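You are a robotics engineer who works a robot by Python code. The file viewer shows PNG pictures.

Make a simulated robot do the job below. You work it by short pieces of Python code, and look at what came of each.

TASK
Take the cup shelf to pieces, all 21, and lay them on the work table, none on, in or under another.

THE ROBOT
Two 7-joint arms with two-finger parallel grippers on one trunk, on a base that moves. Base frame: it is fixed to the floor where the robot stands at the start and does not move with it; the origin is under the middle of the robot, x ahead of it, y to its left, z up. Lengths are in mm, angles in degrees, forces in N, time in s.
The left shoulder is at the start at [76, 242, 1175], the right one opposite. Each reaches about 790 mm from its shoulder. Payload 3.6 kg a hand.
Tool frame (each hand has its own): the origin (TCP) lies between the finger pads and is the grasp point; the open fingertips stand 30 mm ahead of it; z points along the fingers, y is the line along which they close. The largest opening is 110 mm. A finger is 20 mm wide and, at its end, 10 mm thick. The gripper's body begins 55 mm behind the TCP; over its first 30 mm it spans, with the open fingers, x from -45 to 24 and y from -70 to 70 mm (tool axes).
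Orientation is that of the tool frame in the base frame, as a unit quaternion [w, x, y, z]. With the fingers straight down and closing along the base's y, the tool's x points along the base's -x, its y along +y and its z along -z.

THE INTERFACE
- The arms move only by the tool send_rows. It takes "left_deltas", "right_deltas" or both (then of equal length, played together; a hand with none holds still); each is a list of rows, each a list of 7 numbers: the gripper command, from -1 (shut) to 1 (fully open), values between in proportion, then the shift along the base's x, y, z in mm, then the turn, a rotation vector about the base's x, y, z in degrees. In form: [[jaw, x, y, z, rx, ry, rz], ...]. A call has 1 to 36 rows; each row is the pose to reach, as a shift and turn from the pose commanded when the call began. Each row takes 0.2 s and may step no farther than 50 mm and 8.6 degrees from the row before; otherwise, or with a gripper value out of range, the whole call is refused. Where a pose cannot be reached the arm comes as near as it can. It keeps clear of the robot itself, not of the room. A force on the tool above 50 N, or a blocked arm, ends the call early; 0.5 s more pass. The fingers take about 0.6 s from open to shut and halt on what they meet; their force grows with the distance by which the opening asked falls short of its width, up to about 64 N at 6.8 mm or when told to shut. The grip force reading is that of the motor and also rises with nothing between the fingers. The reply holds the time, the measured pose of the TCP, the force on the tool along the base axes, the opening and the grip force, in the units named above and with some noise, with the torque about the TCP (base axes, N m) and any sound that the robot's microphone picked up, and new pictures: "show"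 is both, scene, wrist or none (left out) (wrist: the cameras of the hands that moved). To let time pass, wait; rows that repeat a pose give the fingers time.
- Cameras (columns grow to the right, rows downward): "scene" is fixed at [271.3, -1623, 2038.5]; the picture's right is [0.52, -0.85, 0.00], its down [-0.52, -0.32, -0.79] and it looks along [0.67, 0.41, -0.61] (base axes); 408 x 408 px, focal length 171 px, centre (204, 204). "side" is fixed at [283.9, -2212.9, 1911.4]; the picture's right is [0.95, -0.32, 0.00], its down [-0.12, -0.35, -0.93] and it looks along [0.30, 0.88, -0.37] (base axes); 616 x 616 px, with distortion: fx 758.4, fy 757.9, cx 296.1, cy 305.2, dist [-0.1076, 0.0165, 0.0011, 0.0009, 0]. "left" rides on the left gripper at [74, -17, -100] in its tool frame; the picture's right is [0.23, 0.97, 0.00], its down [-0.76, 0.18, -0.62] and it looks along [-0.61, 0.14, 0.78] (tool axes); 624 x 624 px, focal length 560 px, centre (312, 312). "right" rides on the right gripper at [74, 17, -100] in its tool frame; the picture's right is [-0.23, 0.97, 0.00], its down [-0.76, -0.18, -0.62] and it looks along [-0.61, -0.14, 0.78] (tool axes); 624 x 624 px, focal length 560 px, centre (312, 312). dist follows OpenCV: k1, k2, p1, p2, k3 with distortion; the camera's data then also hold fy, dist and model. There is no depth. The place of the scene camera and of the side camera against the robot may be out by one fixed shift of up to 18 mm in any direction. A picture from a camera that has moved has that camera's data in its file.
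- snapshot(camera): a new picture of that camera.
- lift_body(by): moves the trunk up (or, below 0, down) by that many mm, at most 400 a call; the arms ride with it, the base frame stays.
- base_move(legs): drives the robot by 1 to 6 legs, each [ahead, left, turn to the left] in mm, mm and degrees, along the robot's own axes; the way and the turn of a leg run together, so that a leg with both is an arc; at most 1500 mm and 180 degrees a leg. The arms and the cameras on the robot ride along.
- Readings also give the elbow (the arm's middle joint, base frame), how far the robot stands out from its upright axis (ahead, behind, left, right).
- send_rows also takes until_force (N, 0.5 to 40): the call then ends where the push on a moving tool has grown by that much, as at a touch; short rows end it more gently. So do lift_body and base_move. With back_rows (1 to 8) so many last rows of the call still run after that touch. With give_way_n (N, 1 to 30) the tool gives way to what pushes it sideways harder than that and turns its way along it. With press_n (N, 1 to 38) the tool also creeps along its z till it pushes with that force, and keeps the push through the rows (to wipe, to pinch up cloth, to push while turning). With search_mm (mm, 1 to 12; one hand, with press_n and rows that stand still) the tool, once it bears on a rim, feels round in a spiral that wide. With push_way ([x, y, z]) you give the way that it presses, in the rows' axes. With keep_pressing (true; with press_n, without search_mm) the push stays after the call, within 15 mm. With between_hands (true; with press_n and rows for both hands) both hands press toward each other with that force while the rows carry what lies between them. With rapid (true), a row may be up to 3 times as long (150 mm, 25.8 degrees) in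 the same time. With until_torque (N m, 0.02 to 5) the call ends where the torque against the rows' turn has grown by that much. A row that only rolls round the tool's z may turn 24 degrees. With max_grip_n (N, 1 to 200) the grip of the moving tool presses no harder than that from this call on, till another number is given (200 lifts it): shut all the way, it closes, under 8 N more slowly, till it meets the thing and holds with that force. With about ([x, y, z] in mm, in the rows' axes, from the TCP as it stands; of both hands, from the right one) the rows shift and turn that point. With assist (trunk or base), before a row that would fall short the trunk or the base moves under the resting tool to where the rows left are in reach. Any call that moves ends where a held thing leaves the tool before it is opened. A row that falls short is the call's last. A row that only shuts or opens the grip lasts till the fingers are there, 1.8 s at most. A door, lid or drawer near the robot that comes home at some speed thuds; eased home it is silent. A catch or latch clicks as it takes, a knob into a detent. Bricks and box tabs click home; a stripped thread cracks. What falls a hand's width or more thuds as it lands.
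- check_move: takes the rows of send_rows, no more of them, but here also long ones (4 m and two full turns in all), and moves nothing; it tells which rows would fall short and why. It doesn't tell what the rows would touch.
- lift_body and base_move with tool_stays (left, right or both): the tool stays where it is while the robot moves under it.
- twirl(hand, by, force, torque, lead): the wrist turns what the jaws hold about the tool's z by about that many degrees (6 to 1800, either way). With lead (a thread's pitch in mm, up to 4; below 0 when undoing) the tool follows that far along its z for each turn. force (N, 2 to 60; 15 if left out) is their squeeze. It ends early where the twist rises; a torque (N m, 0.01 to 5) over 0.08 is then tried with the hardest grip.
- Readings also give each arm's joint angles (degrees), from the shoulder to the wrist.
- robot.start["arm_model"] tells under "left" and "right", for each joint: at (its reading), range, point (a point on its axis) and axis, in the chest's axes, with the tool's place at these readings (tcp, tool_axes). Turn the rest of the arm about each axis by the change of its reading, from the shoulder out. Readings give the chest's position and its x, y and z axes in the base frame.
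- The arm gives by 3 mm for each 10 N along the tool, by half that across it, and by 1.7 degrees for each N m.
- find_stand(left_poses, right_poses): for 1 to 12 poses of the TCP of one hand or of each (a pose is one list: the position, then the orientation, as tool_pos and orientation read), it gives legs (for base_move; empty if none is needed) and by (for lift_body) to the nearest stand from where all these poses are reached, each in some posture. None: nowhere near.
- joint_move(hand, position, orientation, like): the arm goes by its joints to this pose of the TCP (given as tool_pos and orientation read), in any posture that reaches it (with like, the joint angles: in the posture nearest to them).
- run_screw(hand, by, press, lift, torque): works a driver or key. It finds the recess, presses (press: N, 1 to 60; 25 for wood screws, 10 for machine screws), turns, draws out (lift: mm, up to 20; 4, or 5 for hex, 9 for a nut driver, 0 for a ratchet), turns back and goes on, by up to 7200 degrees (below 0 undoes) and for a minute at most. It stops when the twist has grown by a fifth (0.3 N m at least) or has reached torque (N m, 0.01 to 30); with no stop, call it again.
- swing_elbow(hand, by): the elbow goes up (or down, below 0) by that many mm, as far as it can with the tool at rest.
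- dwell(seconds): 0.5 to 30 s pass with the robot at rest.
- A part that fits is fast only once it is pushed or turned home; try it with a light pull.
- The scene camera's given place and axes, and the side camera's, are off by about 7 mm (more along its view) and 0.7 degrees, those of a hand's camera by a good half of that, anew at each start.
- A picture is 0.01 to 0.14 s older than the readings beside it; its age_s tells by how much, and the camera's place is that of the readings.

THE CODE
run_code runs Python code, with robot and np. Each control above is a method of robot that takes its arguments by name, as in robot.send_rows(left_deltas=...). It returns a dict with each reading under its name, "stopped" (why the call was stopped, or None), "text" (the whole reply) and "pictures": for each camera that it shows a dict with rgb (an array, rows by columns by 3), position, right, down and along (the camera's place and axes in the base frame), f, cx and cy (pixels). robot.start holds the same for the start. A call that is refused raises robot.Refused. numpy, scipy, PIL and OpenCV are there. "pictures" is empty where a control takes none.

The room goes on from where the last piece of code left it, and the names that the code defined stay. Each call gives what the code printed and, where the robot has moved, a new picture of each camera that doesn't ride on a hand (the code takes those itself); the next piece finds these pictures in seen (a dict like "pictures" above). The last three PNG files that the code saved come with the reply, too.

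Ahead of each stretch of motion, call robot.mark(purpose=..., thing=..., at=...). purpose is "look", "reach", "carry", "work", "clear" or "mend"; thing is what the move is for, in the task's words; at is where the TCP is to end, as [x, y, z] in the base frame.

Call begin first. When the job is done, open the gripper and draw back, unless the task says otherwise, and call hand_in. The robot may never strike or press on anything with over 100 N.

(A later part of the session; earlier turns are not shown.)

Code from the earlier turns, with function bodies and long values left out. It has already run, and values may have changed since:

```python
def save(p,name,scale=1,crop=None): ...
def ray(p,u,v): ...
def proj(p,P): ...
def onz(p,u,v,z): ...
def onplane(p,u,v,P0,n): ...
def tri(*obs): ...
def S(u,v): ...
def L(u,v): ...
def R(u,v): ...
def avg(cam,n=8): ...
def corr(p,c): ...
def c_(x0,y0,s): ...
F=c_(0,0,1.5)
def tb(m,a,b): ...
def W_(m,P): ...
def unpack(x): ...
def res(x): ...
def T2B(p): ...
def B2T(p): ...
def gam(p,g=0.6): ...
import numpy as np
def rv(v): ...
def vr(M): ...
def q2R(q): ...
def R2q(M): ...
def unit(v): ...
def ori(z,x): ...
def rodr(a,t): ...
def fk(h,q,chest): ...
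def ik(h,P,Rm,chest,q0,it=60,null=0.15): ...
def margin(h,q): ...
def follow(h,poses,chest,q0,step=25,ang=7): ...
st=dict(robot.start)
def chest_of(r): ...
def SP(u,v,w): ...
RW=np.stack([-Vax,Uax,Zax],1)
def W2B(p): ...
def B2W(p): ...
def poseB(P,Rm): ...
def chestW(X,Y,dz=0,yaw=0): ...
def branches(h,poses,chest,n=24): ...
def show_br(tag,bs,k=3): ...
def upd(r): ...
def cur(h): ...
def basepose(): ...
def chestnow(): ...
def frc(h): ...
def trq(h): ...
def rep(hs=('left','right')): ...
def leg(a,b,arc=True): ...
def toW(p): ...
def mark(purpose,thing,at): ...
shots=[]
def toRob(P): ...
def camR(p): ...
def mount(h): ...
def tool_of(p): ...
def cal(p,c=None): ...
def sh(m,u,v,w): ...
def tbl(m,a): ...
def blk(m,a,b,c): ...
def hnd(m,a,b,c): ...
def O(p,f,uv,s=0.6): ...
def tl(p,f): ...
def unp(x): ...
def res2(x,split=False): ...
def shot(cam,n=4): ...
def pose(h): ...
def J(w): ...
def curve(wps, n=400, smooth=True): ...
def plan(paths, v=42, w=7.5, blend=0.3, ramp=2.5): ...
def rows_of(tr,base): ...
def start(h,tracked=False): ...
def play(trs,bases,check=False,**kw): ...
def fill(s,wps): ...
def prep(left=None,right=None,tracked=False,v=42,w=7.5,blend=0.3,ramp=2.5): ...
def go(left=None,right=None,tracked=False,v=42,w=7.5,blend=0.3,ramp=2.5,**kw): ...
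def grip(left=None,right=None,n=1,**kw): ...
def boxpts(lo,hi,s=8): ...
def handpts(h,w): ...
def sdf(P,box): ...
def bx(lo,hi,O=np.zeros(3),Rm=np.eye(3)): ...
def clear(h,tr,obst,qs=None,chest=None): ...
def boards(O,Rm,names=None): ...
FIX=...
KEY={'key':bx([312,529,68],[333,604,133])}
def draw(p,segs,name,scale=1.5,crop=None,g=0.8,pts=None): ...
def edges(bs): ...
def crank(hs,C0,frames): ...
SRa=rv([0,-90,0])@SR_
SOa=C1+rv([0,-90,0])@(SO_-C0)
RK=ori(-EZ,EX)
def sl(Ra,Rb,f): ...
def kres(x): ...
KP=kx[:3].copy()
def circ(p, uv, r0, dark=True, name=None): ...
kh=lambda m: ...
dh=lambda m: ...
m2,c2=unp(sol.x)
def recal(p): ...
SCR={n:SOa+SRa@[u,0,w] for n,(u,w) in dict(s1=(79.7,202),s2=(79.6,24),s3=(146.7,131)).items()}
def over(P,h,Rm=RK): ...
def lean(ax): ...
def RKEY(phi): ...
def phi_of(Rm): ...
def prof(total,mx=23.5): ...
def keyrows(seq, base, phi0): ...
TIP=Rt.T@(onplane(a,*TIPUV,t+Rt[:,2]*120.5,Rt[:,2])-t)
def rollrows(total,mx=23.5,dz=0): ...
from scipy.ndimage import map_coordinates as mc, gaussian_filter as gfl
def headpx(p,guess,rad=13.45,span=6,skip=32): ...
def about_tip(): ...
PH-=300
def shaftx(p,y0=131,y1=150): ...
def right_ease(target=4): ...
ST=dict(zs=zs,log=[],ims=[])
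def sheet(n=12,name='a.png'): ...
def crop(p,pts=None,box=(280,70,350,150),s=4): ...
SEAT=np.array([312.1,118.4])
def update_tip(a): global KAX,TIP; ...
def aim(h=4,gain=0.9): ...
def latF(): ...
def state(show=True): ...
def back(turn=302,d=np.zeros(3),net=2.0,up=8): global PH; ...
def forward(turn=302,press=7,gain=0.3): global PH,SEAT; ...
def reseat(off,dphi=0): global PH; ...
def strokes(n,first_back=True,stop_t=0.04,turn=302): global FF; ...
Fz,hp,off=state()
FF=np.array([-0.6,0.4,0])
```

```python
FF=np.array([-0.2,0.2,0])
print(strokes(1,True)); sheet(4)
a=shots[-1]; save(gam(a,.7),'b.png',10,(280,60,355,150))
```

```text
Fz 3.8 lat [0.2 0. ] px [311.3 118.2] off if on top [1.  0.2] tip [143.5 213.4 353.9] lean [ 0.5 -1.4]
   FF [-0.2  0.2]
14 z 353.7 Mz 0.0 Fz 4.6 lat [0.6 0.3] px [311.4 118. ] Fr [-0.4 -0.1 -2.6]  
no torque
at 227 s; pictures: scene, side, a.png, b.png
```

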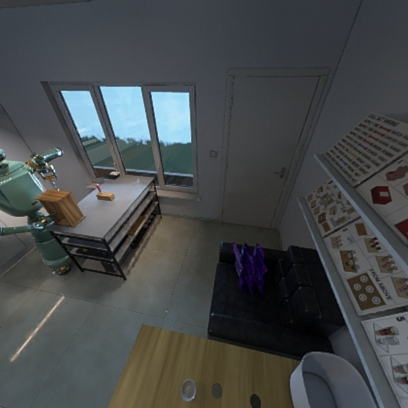

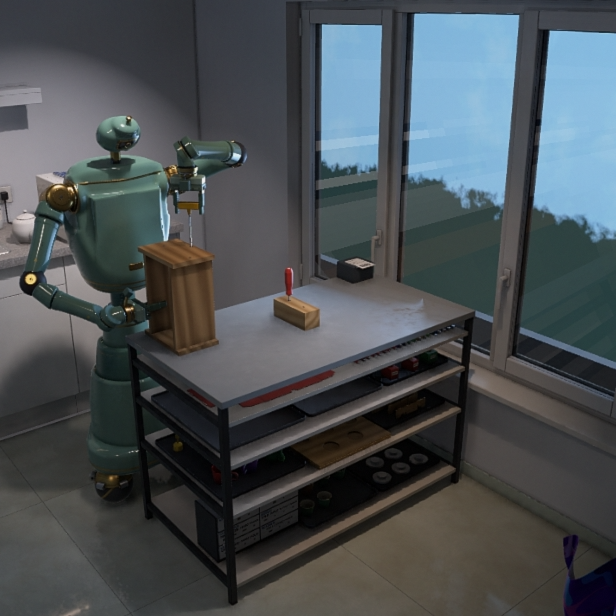

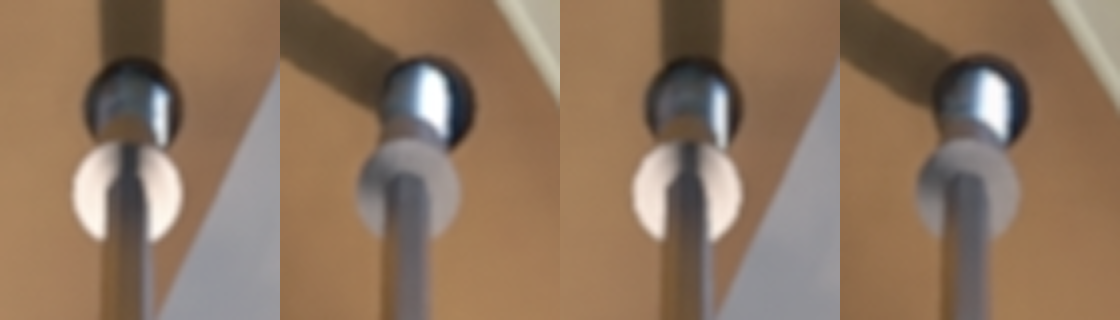

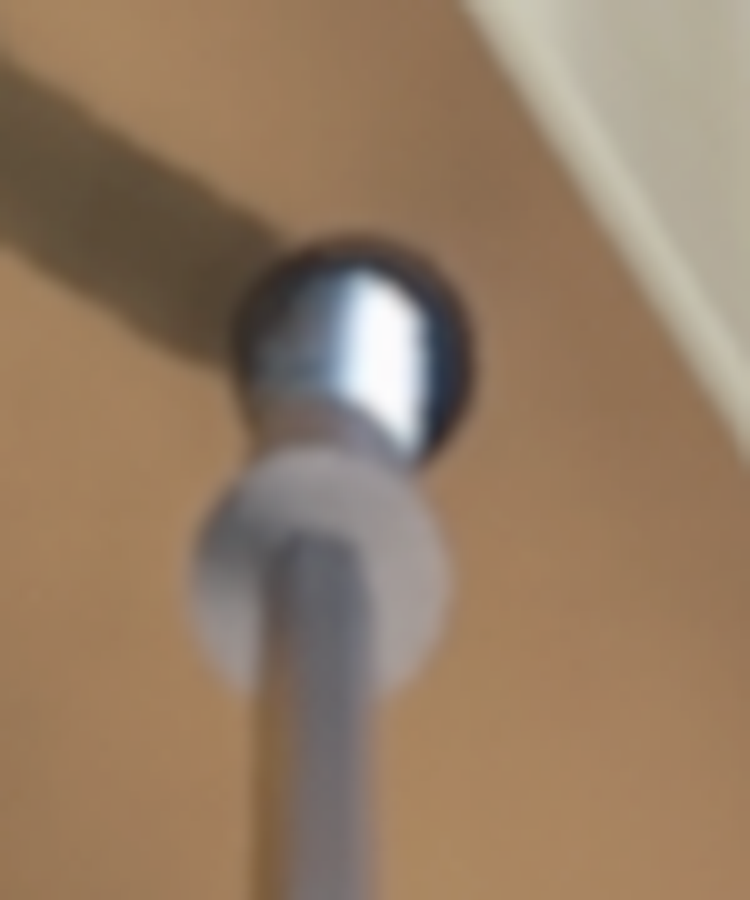

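```python
ZF=326.5   # height of a flush head, in the tip's own reckoning
def key_travel(xy,z,ph,zup,v=22):
    global PH
    t,Rt=pose('left'); tip=t+Rt@TIP; ph0=phi_of(Rt); ph0+=360*round((PH-ph0)/360)
    P1=np.r_[tip[:2],max(zup,tip[2]+9)]; P2=np.r_[xy,P1[2]]; P3=np.r_[xy,z]
    f=prof(max(abs(ph-ph0),np.linalg.norm(P2-P1)/v*23.5)); n=len(f)
    seq=[(tip+(P1-tip)*.45,ph0-1),(P1,ph0-1)]
    for i,ff in enumerate(f):
        g=np.clip(ff*1.35,0,1); g=g*g*(3-2*g); k=np.clip((ff-.6)/.4,0,1)
        seq.append((P1+(P2-P1)*g+(P3-P2)*k*.85,ph0-1+(ph-ph0+1)*ff))
    seq.append((P3,ph))
    rows=keyrows(seq,(t,Rt),ph0); c=robot.check_move(left_deltas=rows)['text']
    if 'every row' not in c: print(c); return False
    r=upd(robot.send_rows(left_deltas=rows,rapid=True)); PH=ph
    if r['stopped']: print('STOP',r['stopped'])
    return True
def hexphase(p,c,z):
    # angle of a socket corner in W, modulo 60
    C=onz(p,*c,z); g=np.log(p['rgb'].astype(float).mean(2)+3); th=np.radians(np.arange(0,360,4.)); acc=0
    inner=mc(g,[[c[1]],[c[0]]],order=1)[0]
    prof_=[]
    for r_ in(1.9,2.1,2.3,2.5):
        uv=proj(p,C+r_*np.c_[np.cos(th),np.sin(th),0*th]); v=mc(g,[uv[:,1],uv[:,0]],order=3); acc+=((v-v.mean())*np.exp(6j*th)).mean()
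    uv=proj(p,C+3.6*np.c_[np.cos(th),np.sin(th),0*th]); outer=np.median(mc(g,[uv[:,1],uv[:,0]],order=1))
    acc*=np.sign(inner-outer)
    return (np.degrees(np.angle(acc))/6)%60,abs(acc)/abs(inner-outer)
s2=SCR['s2'][:2]+[-0.3,0]
mark('carry','hex key',np.r_[s2,ZF+135])
key_travel(s2,ZF+16,-170,362); rep(('left',))
a=shot('left',8); t,Rt=a['tool']; tip=t+Rt@TIP
g=proj(a,np.r_[s2,ZF]); hp=headpx(a,g,rad=12.9,span=7,skip=10); print(g,hp,onz(a,*hp,ZF),tip,phi_of(Rt),hexphase(a,hp,ZF))
draw(a,[],'a.png',12,(280,60,350,135),pts=[onz(a,*hp,ZF)]);
```

```text
t 230.6 stopped None base [-277.8  131.2   -0.1] chest [-248.5  129.1  479.2] {}
  left [252.3 148.3 461. ] z [-0.019, -0.021, -1.0] x [-0.985, -0.174, 0.022] F [-0.5 -1.  -0.8] M [0.03, -0.0, -0.03] w 75.1 g 63.2 q [ 123.    2. -108.   55.  -94.  114. -158.]
[310.4  99.7] [312.8  96.9] [248.8 145.7 326.5] [251.8 146.7 339.7] -169.85288084868432 (np.float64(59.58221550150075), np.float64(0.2058988205554733))
at 231 s; pictures: scene, side, a.png
```

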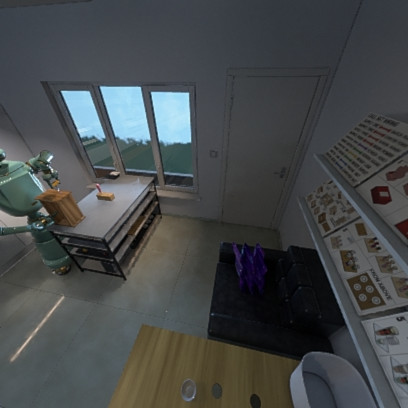

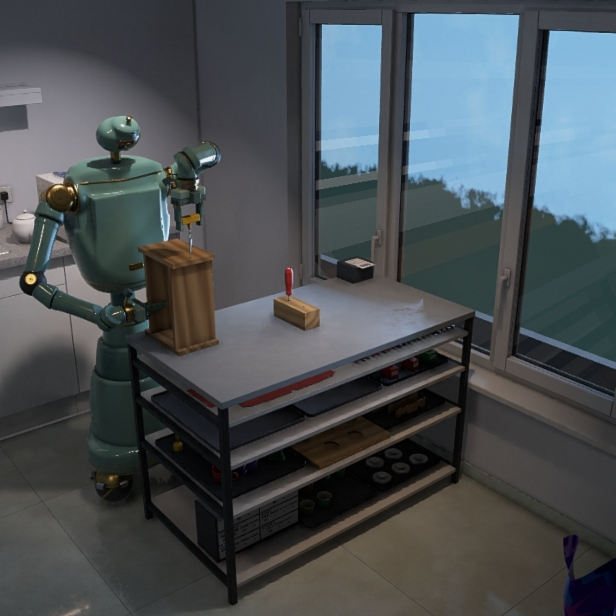

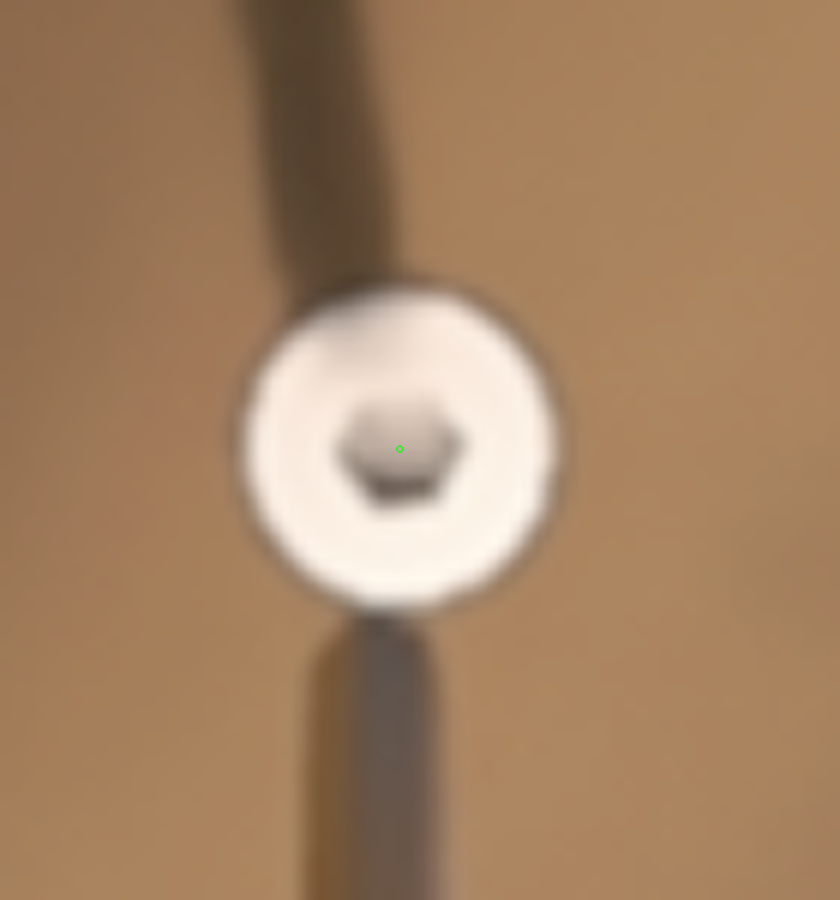

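```python
old=[p for p in shots if p.get('cam')=='left' and 'raw' in p and abs((p['tool'][0]+p['tool'][1]@TIP)[2]-338.9)<.3 and abs(p['tool'][0][0]-144)<4]
print(len(old),[hexphase(p,(313.6,107.9),332) for p in old[:1]],(-168.75+30)%60)
def seat_first(lo=-200,hi=-140):
    global PH,FF
    a=shot('left',8); t,Rt=a['tool']; tip=t+Rt@TIP; ph0=phi_of(Rt); ph0+=360*round((PH-ph0)/360)
    hp=headpx(a,proj(a,np.r_[tip[:2],ZF]),rad=12.9,span=9,skip=10); C=onz(a,*hp,ZF); ang,q=hexphase(a,hp,ZF)
    ph=lo+((ang-30-lo)%60); print('socket',C,'corner',round(ang,1),round(q,2),'phi',round(ph,1)); ST['ims'].append(crop(a))
    n=max(3,int(np.ceil(abs(ph-ph0)/8)))
    seq=[(tip+(np.r_[C[:2],ZF+3]-tip)*f,ph0+(ph-ph0)*f) for f in np.linspace(0,1,n+1)[1:]]
    r=upd(robot.send_rows(left_deltas=keyrows(seq,(t,Rt),ph0))); PH=ph
    a=shot('left',6); t,Rt=a['tool']; tip=t+Rt@TIP; h=tip[2]-(ZF-3); ST['ims'].append(crop(a))
    hp=headpx(a,SEAT-[0,0.8*h],rad=13.2,span=6); d=onz(a,*hp,ZF)-onz(a,*(SEAT-[-0.03*h,0.8*h]),ZF); d[2]=0; print('h',round(h,1),'d',d)
    db=[float(x) for x in RW@d]
    r=upd(robot.send_rows(left_deltas=[[-1,db[0],db[1],-0.5,0,0,0],[-1,db[0],db[1],float(-h*.6),0,0,0],[-1,db[0],db[1],float(-h-0.6),0,0,0]]))
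    ST['n']=0; ST['log']=[]
    return state(),C
mark('work','screw',np.r_[s2,ZF+150])
(Fz,hp,off),C2=seat_first(); sheet(4); rep(('left',))
```

```text
1 [(np.float64(58.34713437998552), np.float64(0.2195296399802603))] 41.25
socket [248.8 145.7 326.5] corner 59.5 0.21 phi -150.5
h 5.5 d [0.6 0.8 0. ]
   Fz -1.4 lat [-0.6  0.4] px [310.9 117.6] off if on top [0.8 0.3] tip [249.  146.2 324. ] lean [-0.3  0.5]
t 232.6 stopped None base [-277.7  131.3   -0.1] chest [-248.6  129.   479.2] {}
  left [249.8 146.3 444.1] z [-0.019, -0.013, -1.0] x [-0.872, -0.49, 0.023] F [-0.7 -0.5 -1.4] M [0.05, 0.07, 0.03] w 75.1 g 63.5 q [ 121.    3. -108.   58.  -94.  112. -136.]
at 233 s; pictures: scene, side, a.png
```

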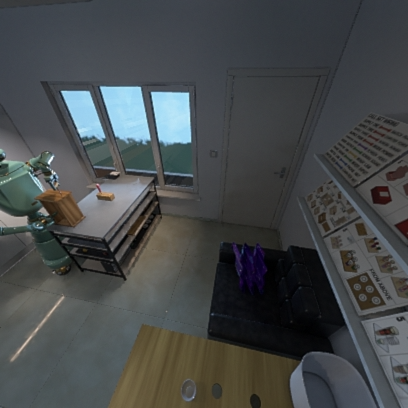

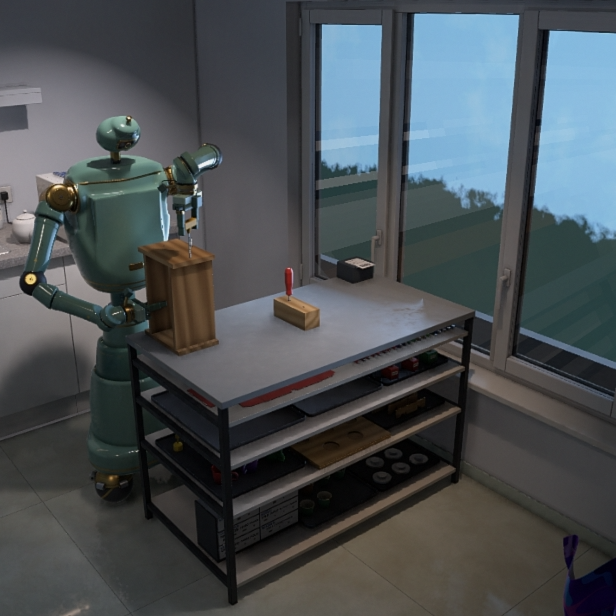

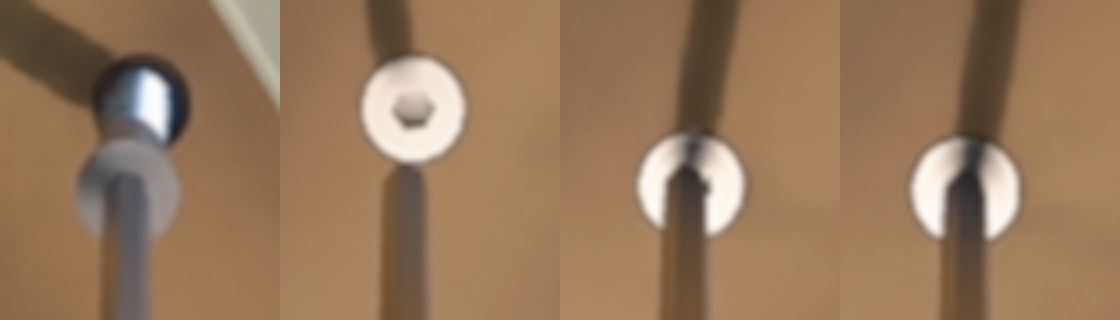

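```python
def breakaway(turn=302,press=10):
    global PH,SEAT
    ang=[0,0,4,8,13,19,26,34]
    rows=[[-1,0,0,-1.5,0,0,float(x)] for x in ang]; f=prof(turn-34+9)[1:]; rows+=[[-1,0,0,-1.5,0,0,float(34+(turn-34)*(x-prof(turn-34+9)[0])/(1-prof(turn-34+9)[0]))] for x in f]
    r=upd(robot.send_rows(left_deltas=rows,press_n=press)); PH+=turn; ST['n']+=1
    a=shot('left',4); t,Rt=a['tool']; tip=t+Rt@TIP; hp=headpx(a,SEAT,span=3); ST['ims'].append(crop(a)); M=trq('left')[2]
    z=(tip[2]+cur('left')[0][2]-120.5)/2; ST['log'].append((z,M))
    print(ST['n'],'z',round(z,1),'Mz',round(M,2),'Fz',round(frc('left')[2],1),'lat',latF()[:2],'px',hp,'Fr',frc('right'),trq('right').round(2).tolist(),r['stopped'] or '')
    return M,r['stopped']
r0=pose('right')
M,stp=breakaway(); sheet(4); print(pose('right')[0]-r0[0],vr(pose('right')[1]@r0[1].T))
```

```text
1 z 325.9 Mz -0.65 Fz 10.5 lat [0.7 0.8] px [311.  118.2] Fr [ 0.2 -2.3 -2.8] [0.49, -0.01, 0.55] 
[ 0.3  1.3 -0.6] [-0.1  0.1  0.2]
at 237 s; pictures: scene, side, a.png
```

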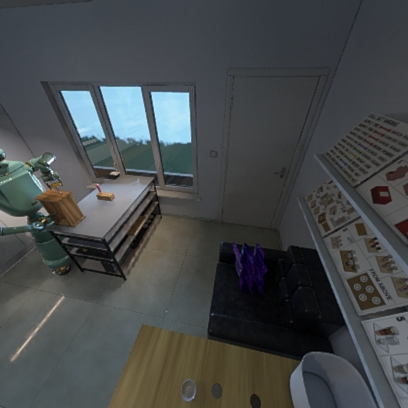

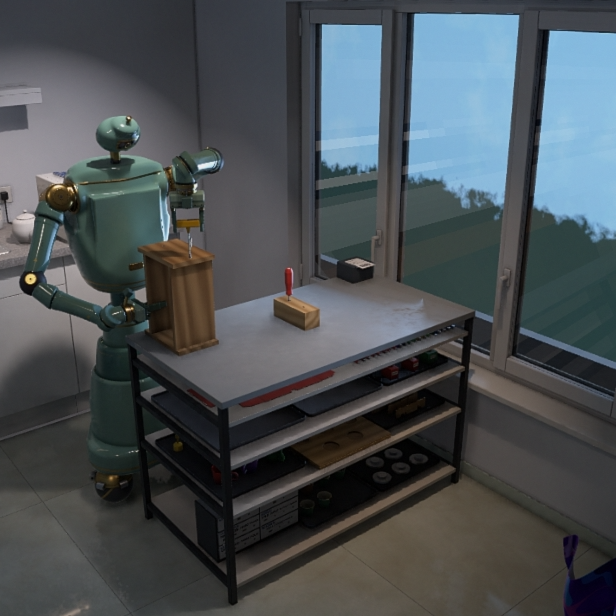

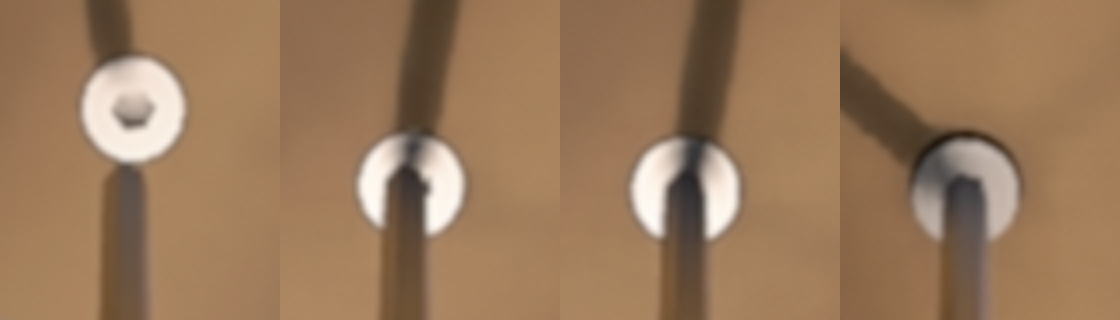

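```python
def strokes(n,first_back=True,stop_t=0.04,turn=302):
    global FF
    for i in range(n):
        if i or first_back:
            Fz0=max(frc('left')[2]+1,0)
            if back(turn,d=FF,net=float(Fz0*0.3-0.8),up=float(Fz0*0.3+5.5)): return 'stop'
            Fz,hp,off=state(False); e=np.zeros(3)
            if Fz>6.5:
                e=reseat(off); print('   reseat',Fz,e[:2]); Fz,hp,off=state()
                if Fz>6.5: return 'not seated'
            e=e+0.5*latF(); FF=np.clip(FF+0.3*e,-1.2,1.2); print('  seat Fz',round(Fz,1),'e',e[:2],end=' | ')
        M,stp=forward(turn,gain=0.45)
        if stp: return 'stop'
        if abs(M)<stop_t: return 'no torque'
    return 'go on'
FF=np.array([-0.2,0.2,0]); SEAT=np.array([311.1,118.1])
print(strokes(12)); sheet(12)
```

```text
seat Fz 4.4 e [ 0.7 -0.5] | 2 z 327.6 Mz -0.57 Fz 8.2 lat [-0.4  0.5] px [310.7 118.1] Fr [ 0.8 -0.7 -1.4]  
  seat Fz 1.2 e [ 0.1 -0.1] | 3 z 330.7 Mz -0.55 Fz 8.6 lat [-0.2  0.8] px [310.6 118.3] Fr [ 0.2  0.2 -1.1]  
  seat Fz 1.1 e [-0.4 -0.2] | 4 z 332.5 Mz -0.49 Fz 6.8 lat [ 0.3 -0. ] px [310.4 118.6] Fr [ 1.1 -1.8 -4. ]  
  seat Fz 2.4 e [-0.2  0.1] | 5 z 335.5 Mz -0.48 Fz 7.6 lat [0.2 1.6] px [310.3 118.9] Fr [ 1.7 -1.7  2.7]  
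  seat Fz 2.7 e [-0.2  0.2] | 6 z 337.9 Mz -0.4 Fz 7.2 lat [0.7 0.5] px [310.3 118.9] Fr [-0.  -2.8  0.4]  
  seat Fz 4.7 e [-0.2  0.2] | 7 z 340.4 Mz -0.32 Fz 5.5 lat [0.5 0.5] px [310.2 119.2] Fr [-0.2 -1.8  1.1]  
  seat Fz 5.0 e [0.  0.1] | 8 z 343.6 Mz -0.32 Fz 8.6 lat [0.5 1. ] px [310.2 119.4] Fr [-1.2 -2.   0.6]  
  seat Fz 1.8 e [ 0.4 -0.1] | 9 z 345.6 Mz -0.05 Fz 5.5 lat [0.8 1. ] px [310.2 119.4] Fr [-2.1  1.5  2.1]  
  seat Fz 2.3 e [0.5 0.1] | 10 z 347.4 Mz -0.24 Fz 6.5 lat [0.8 0.3] px [310.1 119.5] Fr [-1.8 -1.2 -0.8]  
  seat Fz 3.0 e [-0.1  0.4] | 11 z 349.9 Mz -0.16 Fz 8.0 lat [1.2 0.3] px [310.  119.5] Fr [-1.3 -0.6 -0.4]  
  seat Fz 2.7 e [-0.4 -0. ] | 12 z 352.8 Mz -0.11 Fz 7.3 lat [ 0.2 -0.1] px [310.  119.6] Fr [-0.7 -1.6 -2.3]  
  seat Fz 1.6 e [0.3 0.1] | 13 z 353.1 Mz -0.01 Fz 7.3 lat [0.2 0.1] px [309.9 119.7] Fr [-2.1  0.1 -0.8]  
no torque
at 331 s; pictures: scene, side, a.png
```

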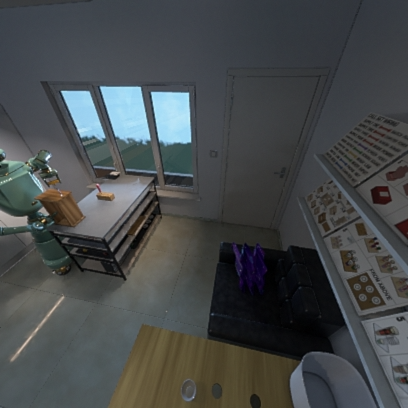

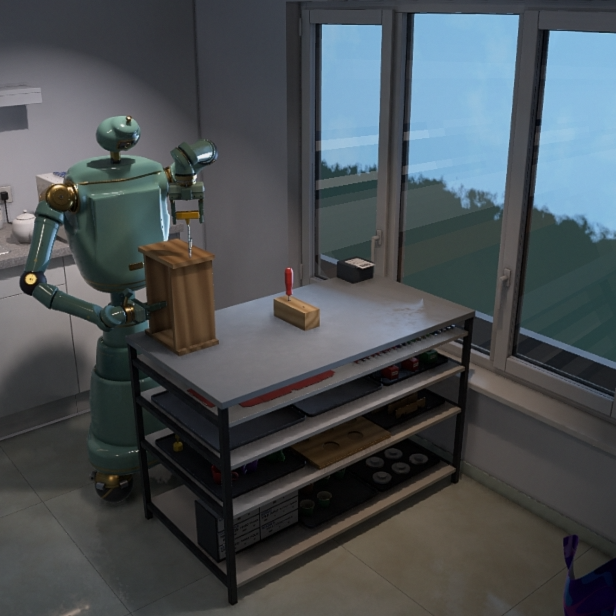

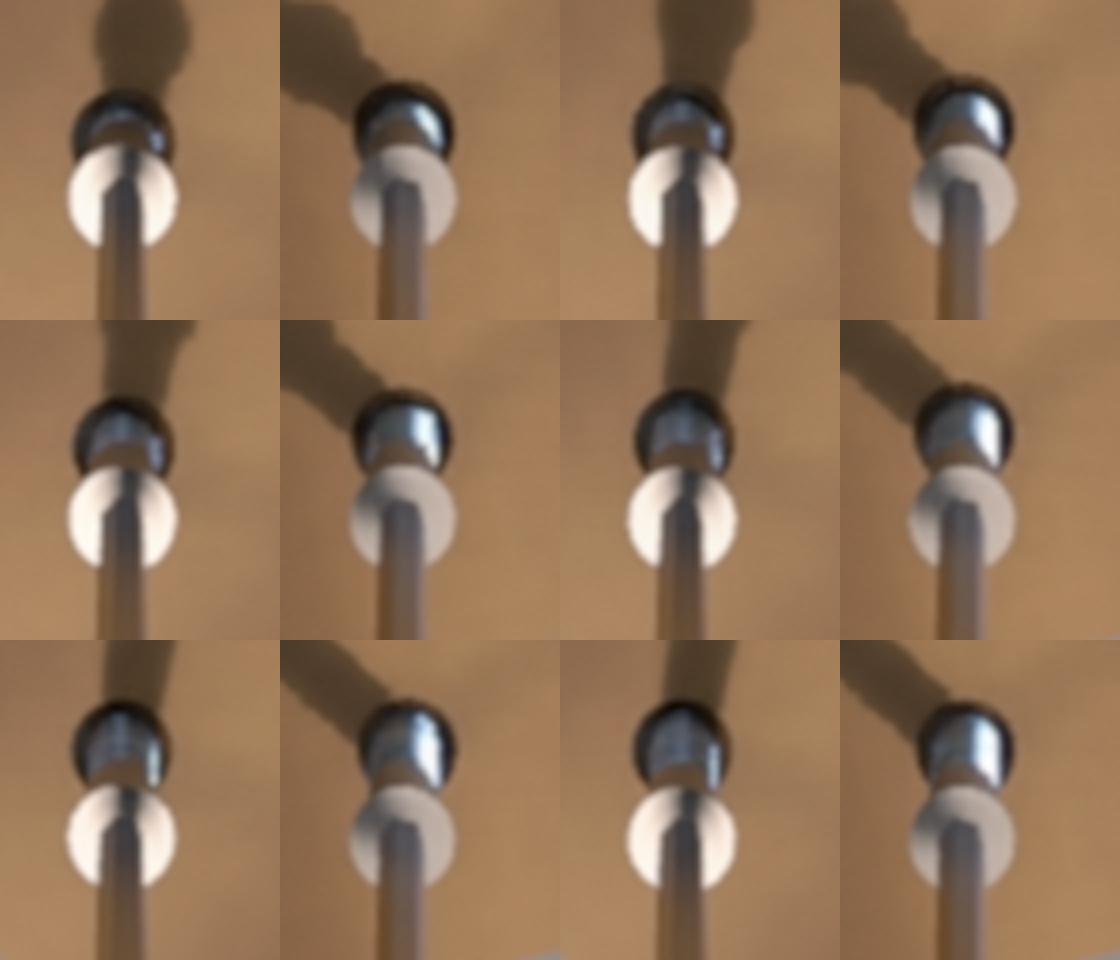

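```python
def do_screw(xy,ph_guess,zup=364):
    global FF
    mark('carry','hex key',np.r_[xy,ZF+135])
    if not key_travel(xy,ZF+15,ph_guess,zup): return 'reach'
    return rest_screw(xy)
def rest_screw(xy):
    global FF
    o7=st['left_joint angles'][6]-PH; print('j7-phi',round(o7),st['left_joint angles'])
    mark('work','screw',np.r_[xy,ZF+150])
    (Fz,hp,off),C=seat_first(lo=-160-o7); ST['C']=C
    if Fz>6.5:
        e=reseat(off); Fz,hp,off=state()
        if Fz>6.5: return 'not seated'
    M,stp=breakaway(turn=float(min(325,150-o7+4-PH)))
    if stp or abs(M)<0.2: return 'no bite'
    FF=np.array([0,0,0.])
    return 'ok'
res_=do_screw(SCR['s1'][:2]+[-0.8,0.3],-190); print(res_); sheet(4); rep()
```

```text
j7-phi 51 [128.0, 16.5, -95.2, 103.1, -89.5, 106.5, -139.3]
socket [ 71.  145.8 326.5] corner 59.6 0.15 phi -210.4
h 6.8 d [ 1.4 -0.1  0. ]
   Fz 1.6 lat [-0.4  0.2] px [309.9 119.4] off if on top [ 0.9 -0.4] tip [ 72.  146.6 322.6] lean [-0.3 -0.8]
1 z 325.5 Mz -0.63 Fz 8.9 lat [-0.8 -0.4] px [310.2 120.1] Fr [-0.2  1.9 -0.1] [-0.48, 0.33, -0.01] 
ok
t 341.4 stopped None base [-277.7  131.3   -0.1] chest [-249.8  129.1  479.7] {}
  left [ 73.7 145.7 445.8] z [-0.014, 0.025, -1.0] x [-0.204, 0.979, 0.027] F [-0.2 -0.9  8.9] M [-0.05, 0.1, -0.63] w 75.1 g 63.3 q [122.  16. -90. 105. -99. 112. 154.]
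  right [ 71.2 101.5 116.6] z [-0.003, 1.0, 0.029] x [-0.001, -0.029, 1.0] F [-0.2  1.9 -0.1] M [-0.48, 0.33, -0.01] w 16.0 g 64.7 q [  26.   35.  -62.   87.  -45.   55. -134.]
at 341 s; pictures: scene, side, a.png
```

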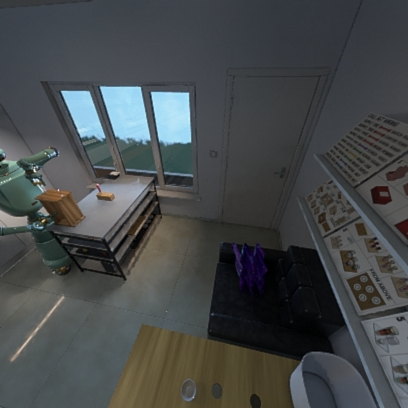

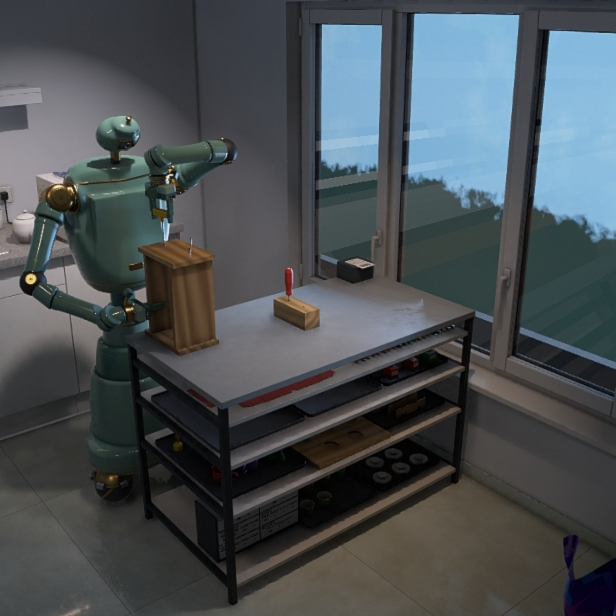

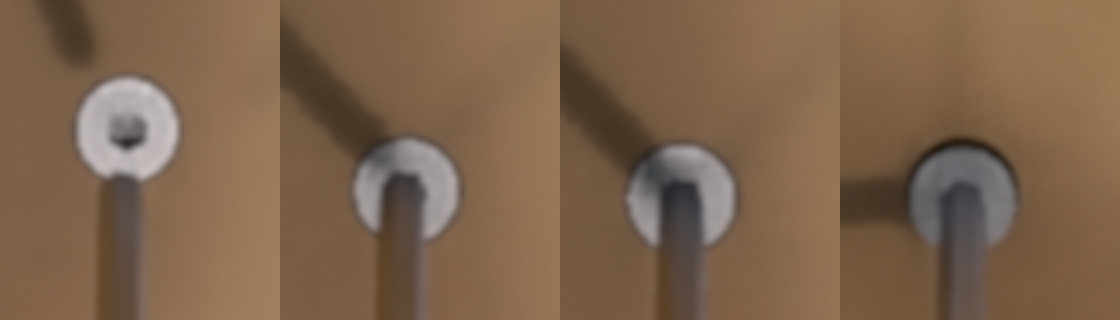

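```python
print(strokes(12,stop_t=0.025)); sheet(8); rep()
```

```text
seat Fz 3.4 e [-0.4  0.4] | 2 z 328.0 Mz -0.57 Fz 6.5 lat [0.8 0.2] px [310.2 119.8] Fr [ 1.3  0.2 -1.9]  
  seat Fz 3.5 e [-0.1  0.4] | 3 z 330.1 Mz -0.14 Fz 6.7 lat [1.  0.8] px [310.2 120.4] Fr [-1.2 -2.2 -1.6]  
  seat Fz 2.1 e [-0.3 -0.2] | 4 z 332.8 Mz -0.5 Fz 9.4 lat [0.4 0.5] px [310.3 120.5] Fr [-1.3 -0.6 -1.1]  
  seat Fz 4.2 e [ 0.1 -0.2] | 5 z 335.2 Mz -0.44 Fz 7.3 lat [-0.7 -2.1] px [310.2 120.6] Fr [-2.2  2.3  1.3]  
  seat Fz 1.9 e [0. 0.] | 6 z 337.5 Mz -0.42 Fz 5.8 lat [ 0.1 -0.6] px [309.8 120.5] Fr [-0.3 -0.5 -2.6]  
  seat Fz 2.8 e [-0.1  0.1] | 7 z 340.1 Mz -0.4 Fz 8.8 lat [-0.4 -0.3] px [310.1 120.9] Fr [-1.6  0.2 -0.7]  
  seat Fz 3.7 e [-0.1 -0.9] | 8 z 341.9 Mz -0.29 Fz 6.8 lat [0.8 0.1] px [309.8 120.7] Fr [-1.3  0.2  0.1]  
  seat Fz 1.6 e [0.4 0.5] | 9 z 344.9 Mz -0.26 Fz 9.9 lat [ 1.2 -0.2] px [309.8 120.7] Fr [-1.9 -0.  -1.7]  
  seat Fz 1.2 e [-0.1 -0.1] | 10 z 346.9 Mz -0.2 Fz 8.6 lat [ 0.5 -0. ] px [310.3 120.9] Fr [-2.5 -0.6 -0.4]  
  seat Fz 1.9 e [ 0.9 -0.4] | 11 z 348.9 Mz -0.19 Fz 8.6 lat [ 1.5 -0.6] px [310.  120.9] Fr [-2.9 -0.  -0.5]  
  seat Fz 3.6 e [0.3 0.2] | 12 z 352.4 Mz -0.1 Fz 6.0 lat [-0.1 -0.3] px [309.7 120.7] Fr [-3.2  2.7  1.1]  
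  seat Fz 4.6 e [ 0.1 -0.1] | 13 z 352.4 Mz 0.01 Fz 5.1 lat [-0.3  0. ] px [309.7 120.9] Fr [-2.3  3.   1. ]  
no torque
t 435.6 stopped None base [-277.8  131.2   -0.1] chest [-250.1  129.3  479.7] {}
  left [ 71.7 149.4 473.3] z [-0.011, 0.019, -1.0] x [-0.234, 0.972, 0.021] F [0.9 0.4 5.1] M [0.0, 0.03, 0.01] w 75.4 g 63.1 q [123.  16. -87. 103. -99. 117. 152.]
  right [ 70.9 101.2 115.6] z [-0.004, 1.0, 0.03] x [0.001, -0.03, 1.0] F [-2.3  3.   1. ] M [-0.43, 0.29, -0.15] w 16.0 g 63.6 q [  26.   35.  -62.   87.  -44.   55. -134.]
at 436 s; pictures: scene, side, a.png
```

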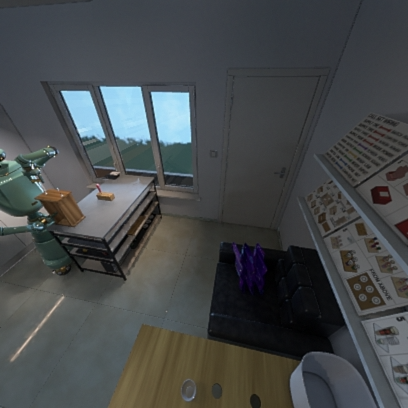

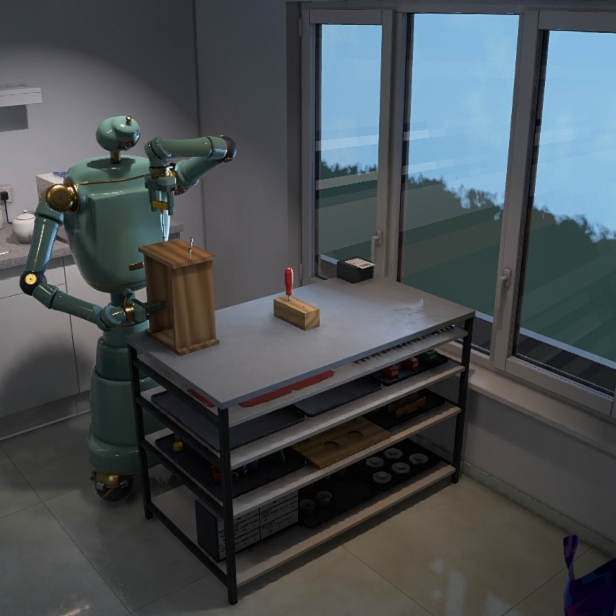

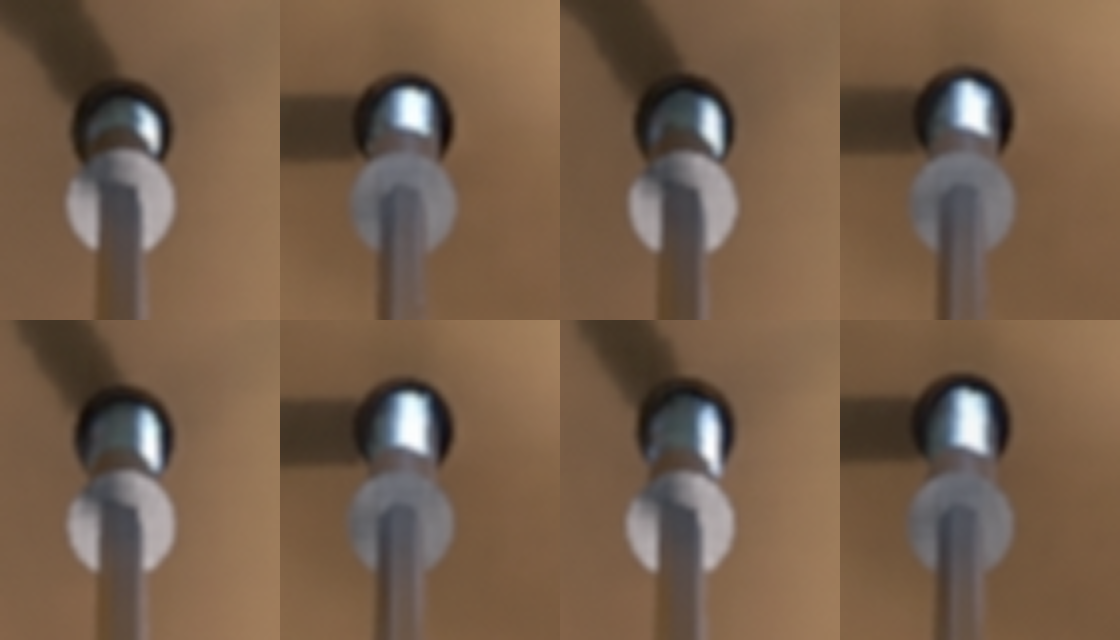

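```python
def chest_at(dz):
    tilt=9.0-4.55*dz/100; return np.array([-220.3-0.285*dz,129.5,375+dz]),rv([0,tilt,0])
q0=np.array(st['left_joint angles'])
for dz in(30,45,60,75):
    c=chest_at(dz); out=[]
    for P in([320,569,124],[65,145,445],[65,145,490],[243,145,490],[172,212,490]):
        q,e1,e2=ik('left',np.array(P,float),RK,c,[120,20,-90,90,-100,115,0]); out.append((q[[0,1,3,5]].round(0).tolist(),round(e1)))
    print(dz,out)
```

```text
30 [([93.0, 43.0, 48.0, 92.0], 0), ([136.0, 16.0, 102.0, 115.0], 0), ([142.0, 15.0, 94.0, 122.0], 0), ([136.0, -3.0, 45.0, 132.0], 0), ([141.0, 19.0, 80.0, 126.0], 0)]
45 [([90.0, 41.0, 44.0, 90.0], 0), ([134.0, 16.0, 103.0, 113.0], 0), ([139.0, 15.0, 96.0, 120.0], 0), ([134.0, -2.0, 47.0, 129.0], 0), ([138.0, 19.0, 81.0, 124.0], 0)]
60 [([87.0, 38.0, 39.0, 89.0], 0), ([132.0, 16.0, 104.0, 111.0], 0), ([137.0, 16.0, 98.0, 117.0], 0), ([131.0, -1.0, 49.0, 127.0], 0), ([136.0, 20.0, 83.0, 122.0], 0)]
75 [([84.0, 35.0, 32.0, 88.0], 0), ([130.0, 17.0, 105.0, 109.0], 0), ([135.0, 16.0, 99.0, 115.0], 0), ([129.0, -0.0, 51.0, 124.0], 0), ([133.0, 20.0, 84.0, 119.0], 0)]
at 436 s; pictures: none, as the robot has not moved
```

```python
HOLE=np.array([m2['kx'],m2['ky'],68.7])
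def keypose(tip,ph): Rm=RKEY(ph); return (np.array(tip,float)-Rm@TIP,Rm)
def key_home_path(htop):
    t,Rt=pose('left'); tip=t+Rt@TIP; ph0=PH
    return [keypose(tip+[0,0,16],ph0),keypose([(tip[0]+230)/2+5,260,392],ph0*.65),keypose([285,440,330],ph0*.25),keypose(HOLE+[0,-12,htop+70],0),keypose(HOLE+[0,0,htop],0)]
mark('carry','hex key',KP)
trs,bs=prep(key_home_path(75),ramp=2); chn=chestnow()
ob={**FIX,**boards(SOa,SRa)}
qs,w,e=follow('left',[t[:2] for t in trs['left']],chn,st['left_joint angles']); print(len(qs),w,e,qs[-1],clear('left',trs['left'],ob,qs,chn))
tips=np.array([P+Rm@TIP for P,Rm,j in trs['left']]); print(tips[:8])
c=play(trs,bs,check=True); print(c)
if 'every row' in c:
    play(trs,bs); PH=0
    r=upd(robot.lift_body(by=-60,tool_stays='right')); rep()
a=shot('left',6); t,Rt=a['tool']; tip=t+Rt@TIP; print(tip)
hp,dd=circ(a,proj(a,HOLE),12.5); print(hp,dd,onz(a,*hp,66.7))
draw(a,[],'l.png',1.5,pts=[tip,onz(a,*hp,66.7)]);
```

```text
19 21.18357814349605 7.48044659687412e-13 [  96.7   39.9 -103.5   42.6 -110.1   98.   -27.9] []
[[ 73.9 151.  361.6]
 [ 83.2 163.4 369.8]
 [ 98.  183.3 375.6]
 [114.7 205.7 380.5]
 [131.8 228.6 385. ]
 [149.8 252.9 387. ]
 [169.9 280.5 383.3]
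 [192.  311.  374.3]]
every row is in reach
["left joints allow a turn about the tool's z of: [140.0, -200.0]"]
t 442.3 stopped None base [-277.7  131.3   -0.1] chest [-234.7  130.1  420.6] {}
  left [320.5 569.3 203.4] z [0.035, 0.013, -0.999] x [0.999, -0.001, 0.035] F [ 0.1  0.2 -1.2] M [0.01, -0.0, 0.0] w 75.4 g 64.2 q [ 102.   45. -107.   52. -108.   95.  -22.]
  right [ 71.3 101.1 115.5] z [0.003, 1.0, 0.022] x [0.0, -0.022, 1.0] F [-5.6  2.3  0.5] M [-0.49, 0.3, -0.07] w 16.0 g 63.6 q [  29.   42.  -62.  103.  -44.   44. -122.]
[320.6 568.9  83.6]
[308.7 106.4] (25.8, 26.1) [320.  569.3  66.7]
at 443 s; pictures: scene, side, l.png
```

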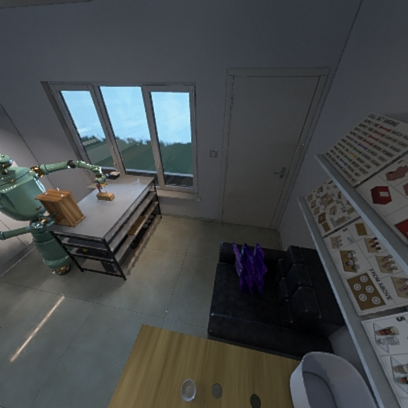

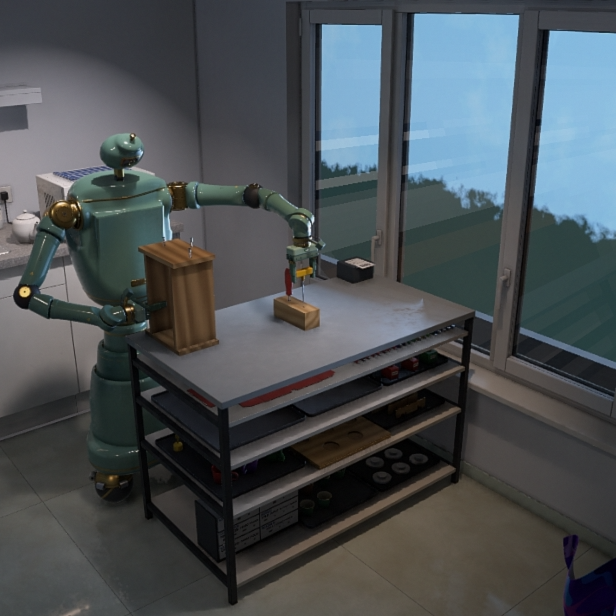

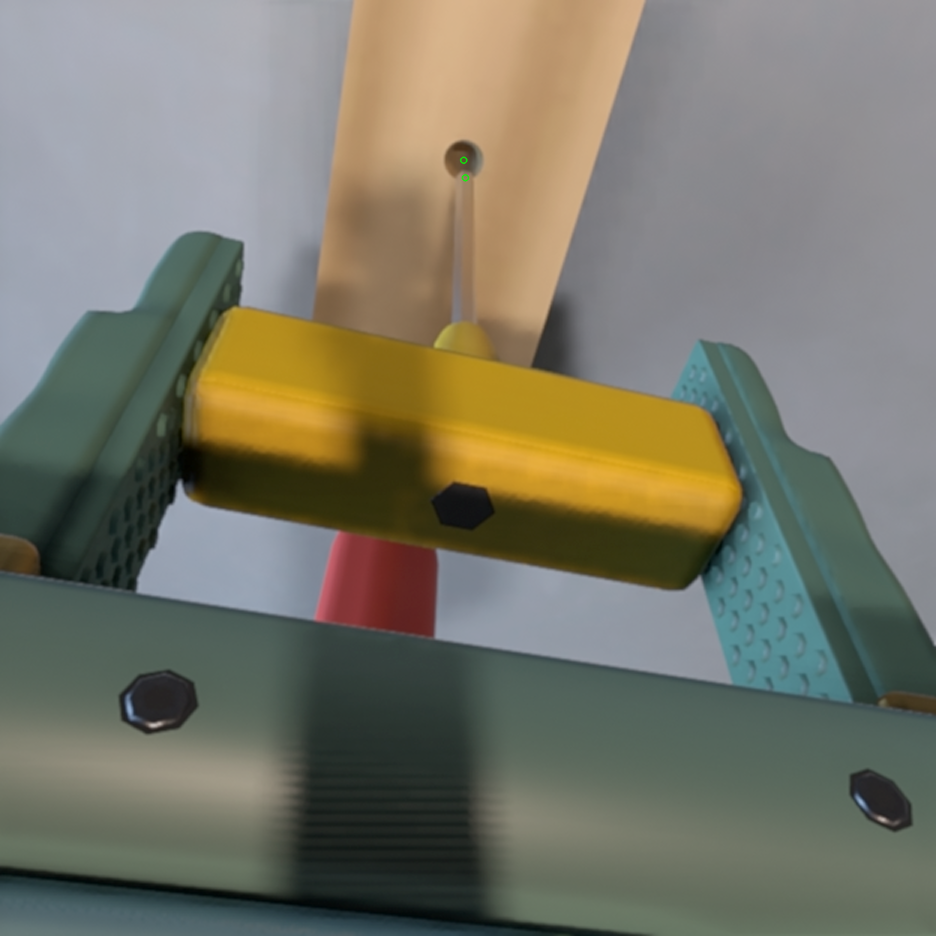

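```python
TIP=Rt.T@(onplane(a,309.7,118.2,t+Rt[:,2]*117.3,Rt[:,2])-t); HEXP=Rt.T@(onplane(a,*F(463,506),t+Rt[:,2]*-13.8,Rt[:,2])-t); KAX=unit(TIP-HEXP); print(TIP,HEXP)
hx=onz(a,*hp,68)[:2]; print(hx,(t+Rt@TIP))
mark('carry','hex key',np.r_[hx,121])
go([keypose(np.r_[hx,72],0),keypose(np.r_[hx,12],0)],v=[10,18],blend=0.15); rep(('left',))
go([keypose(np.r_[hx,-2],0)],v=2.5,ramp=1,until_force=3); rep(('left',))
KPUT=pose('left'); print(KPUT[0])
```

```text
[ -2.5  -0.1 117.3] [  0.4  -0.6 -13.8]
[320.4 569.4] [321.5 569.1  86.8]
["left joints allow a turn about the tool's z of: [150.0, -200.0]"]
t 444.9 stopped None base [-277.8  131.2   -0.1] chest [-234.7  130.   420.6] {}
  left [321.4 569.5 127.1] z [0.027, -0.0, -1.0] x [1.0, -0.003, 0.027] F [ 0.3  0.4 -0.5] M [-0.01, -0.04, 0.0] w 74.9 g 64.0 q [  92.   42. -105.   46. -105.   87.  -22.]
STOP: stopped in row 6 (left hand): the force on the tool changed by as much as was asked; the commanded pose now lies on the row's line, as far along as the tool got
["left joints allow a turn about the tool's z of: [150.0, -200.0]", "stopped in row 6 (left hand): the force on the tool changed by as much as was asked; the commanded pose now lies on the row's line, as far along as the tool got"]
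t 446.6 stopped stopped in row 6 (left hand): the force on the tool changed by as much as was asked; the commanded pose now lies on the row's line, as far along as the tool got base [-277.8  131.2   -0.1] chest [-233.1  129.2  419.2] {}
  left [322.4 568.  121.7] z [0.023, 0.006, -1.0] x [1.0, -0.005, 0.023] F [ 0.4 -0.  -0.8] M [0.0, 0.0, 0.05] w 74.9 g 63.3 q [  91.   41. -105.   46. -105.   86.  -22.]
[319.8 568.3 121.3]
at 447 s; pictures: scene, side
```

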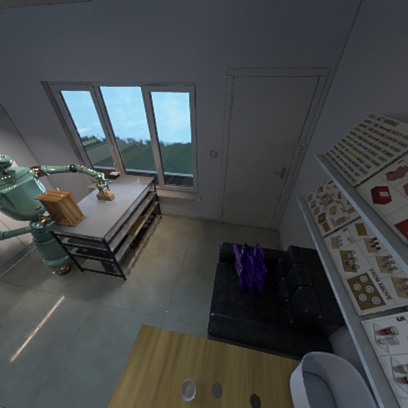

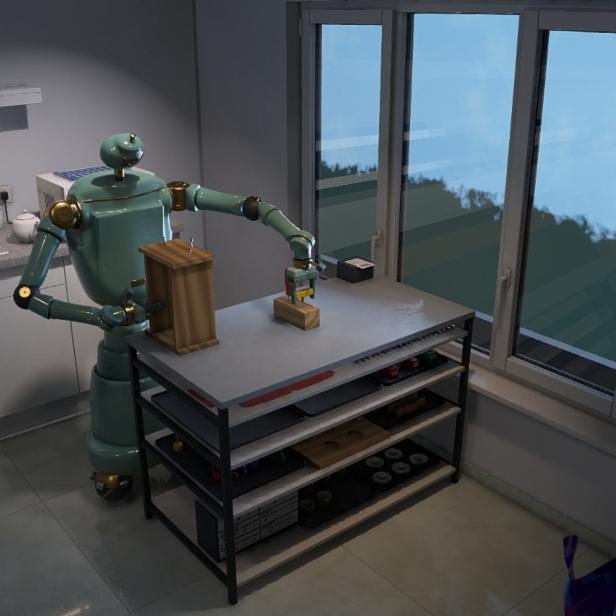

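```python
def side_ori(p,yaw=0): 
    c,s=np.cos(np.radians(p)),np.sin(np.radians(p)); return rv([0,0,yaw])@ori([0,-c,-s],[0,-s,c])
RSC=side_ori(22); ZG=25
SXY={'s3':np.array([143,213.]),'s2':np.array([249,146.]),'s1':np.array([71.5,146.5])}
G=np.r_[SXY['s3'],330+17]; Pg=G-RSC[:,2]*ZG
mark('clear','hex key',KPUT[0]+[0,0,70])
t,Rt=pose('left')
go([(t,Rt,J(96)),(t+[0,0,70],RK,J(100))],v=30,blend=0.1)
KSH=shot('left',6)
mark('reach','screw',Pg)
wl=[([312,520,265],sl(RK,RSC,.1),J(80)),([225,385,385],sl(RK,RSC,.6),J(50)),(Pg-RSC[:,2]*50,RSC,J(30))]
trs,bs=prep(wl); chn=chestnow(); ob={**FIX,**KEY,**boards(SOa,SRa)}
qs,w,e=follow('left',[t[:2] for t in trs['left']],chn,st['left_joint angles']); print(len(qs),w,e,qs[-1],clear('left',trs['left'],ob,qs,chn))
c=play(trs,bs,check=True); print(c)
if 'every row' in c: play(trs,bs); rep()
a=shot('left',6); draw(a,edges(boards(SOa,SRa,['B']).values())+[(np.r_[v,330],np.r_[v,360]) for v in SXY.values()],'l.png',1.5); save(KSH,'b.png')
```

```text
["left joints allow a turn about the tool's z of: [140.0, -200.0]"]
18 28.091417032756667 6.073192366133236e-13 [ 71.9  64.8 -54.2 115.9 -63.1  66.4 -69.3] [(('finger', 'key'), 39.9, 0), (('finger', 'B'), 41.1, 17), (('body', 'driver'), 51.4, 0), (('finger', 'rail'), 55.0, 17), (('finger', 'driver'), 58.7, 2)]
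every row is in reach
["left joints allow a turn about the tool's z of: [100.0, -280.0]"]
t 453.4 stopped None base [-277.8  131.2   -0.1] chest [-236.   129.7  422.8] {}
  left [141.7 283.1 373.4] z [0.003, -0.928, -0.374] x [0.002, -0.374, 0.928] F [-0.7 -0.5  0.6] M [-0.0, -0.03, -0.04] w 30.1 g 0.1 q [ 86.  68. -73. 116. -53.  60. -75.]
  right [ 72.1 101.5 117. ] z [0.003, 1.0, 0.023] x [0.0, -0.023, 1.0] F [ -1.4  -0.  -12.7] M [0.01, -0.0, 0.04] w 15.9 g 64.5 q [  29.   42.  -62.  102.  -44.   45. -123.]
at 453 s; pictures: scene, side, l.png, b.png
```

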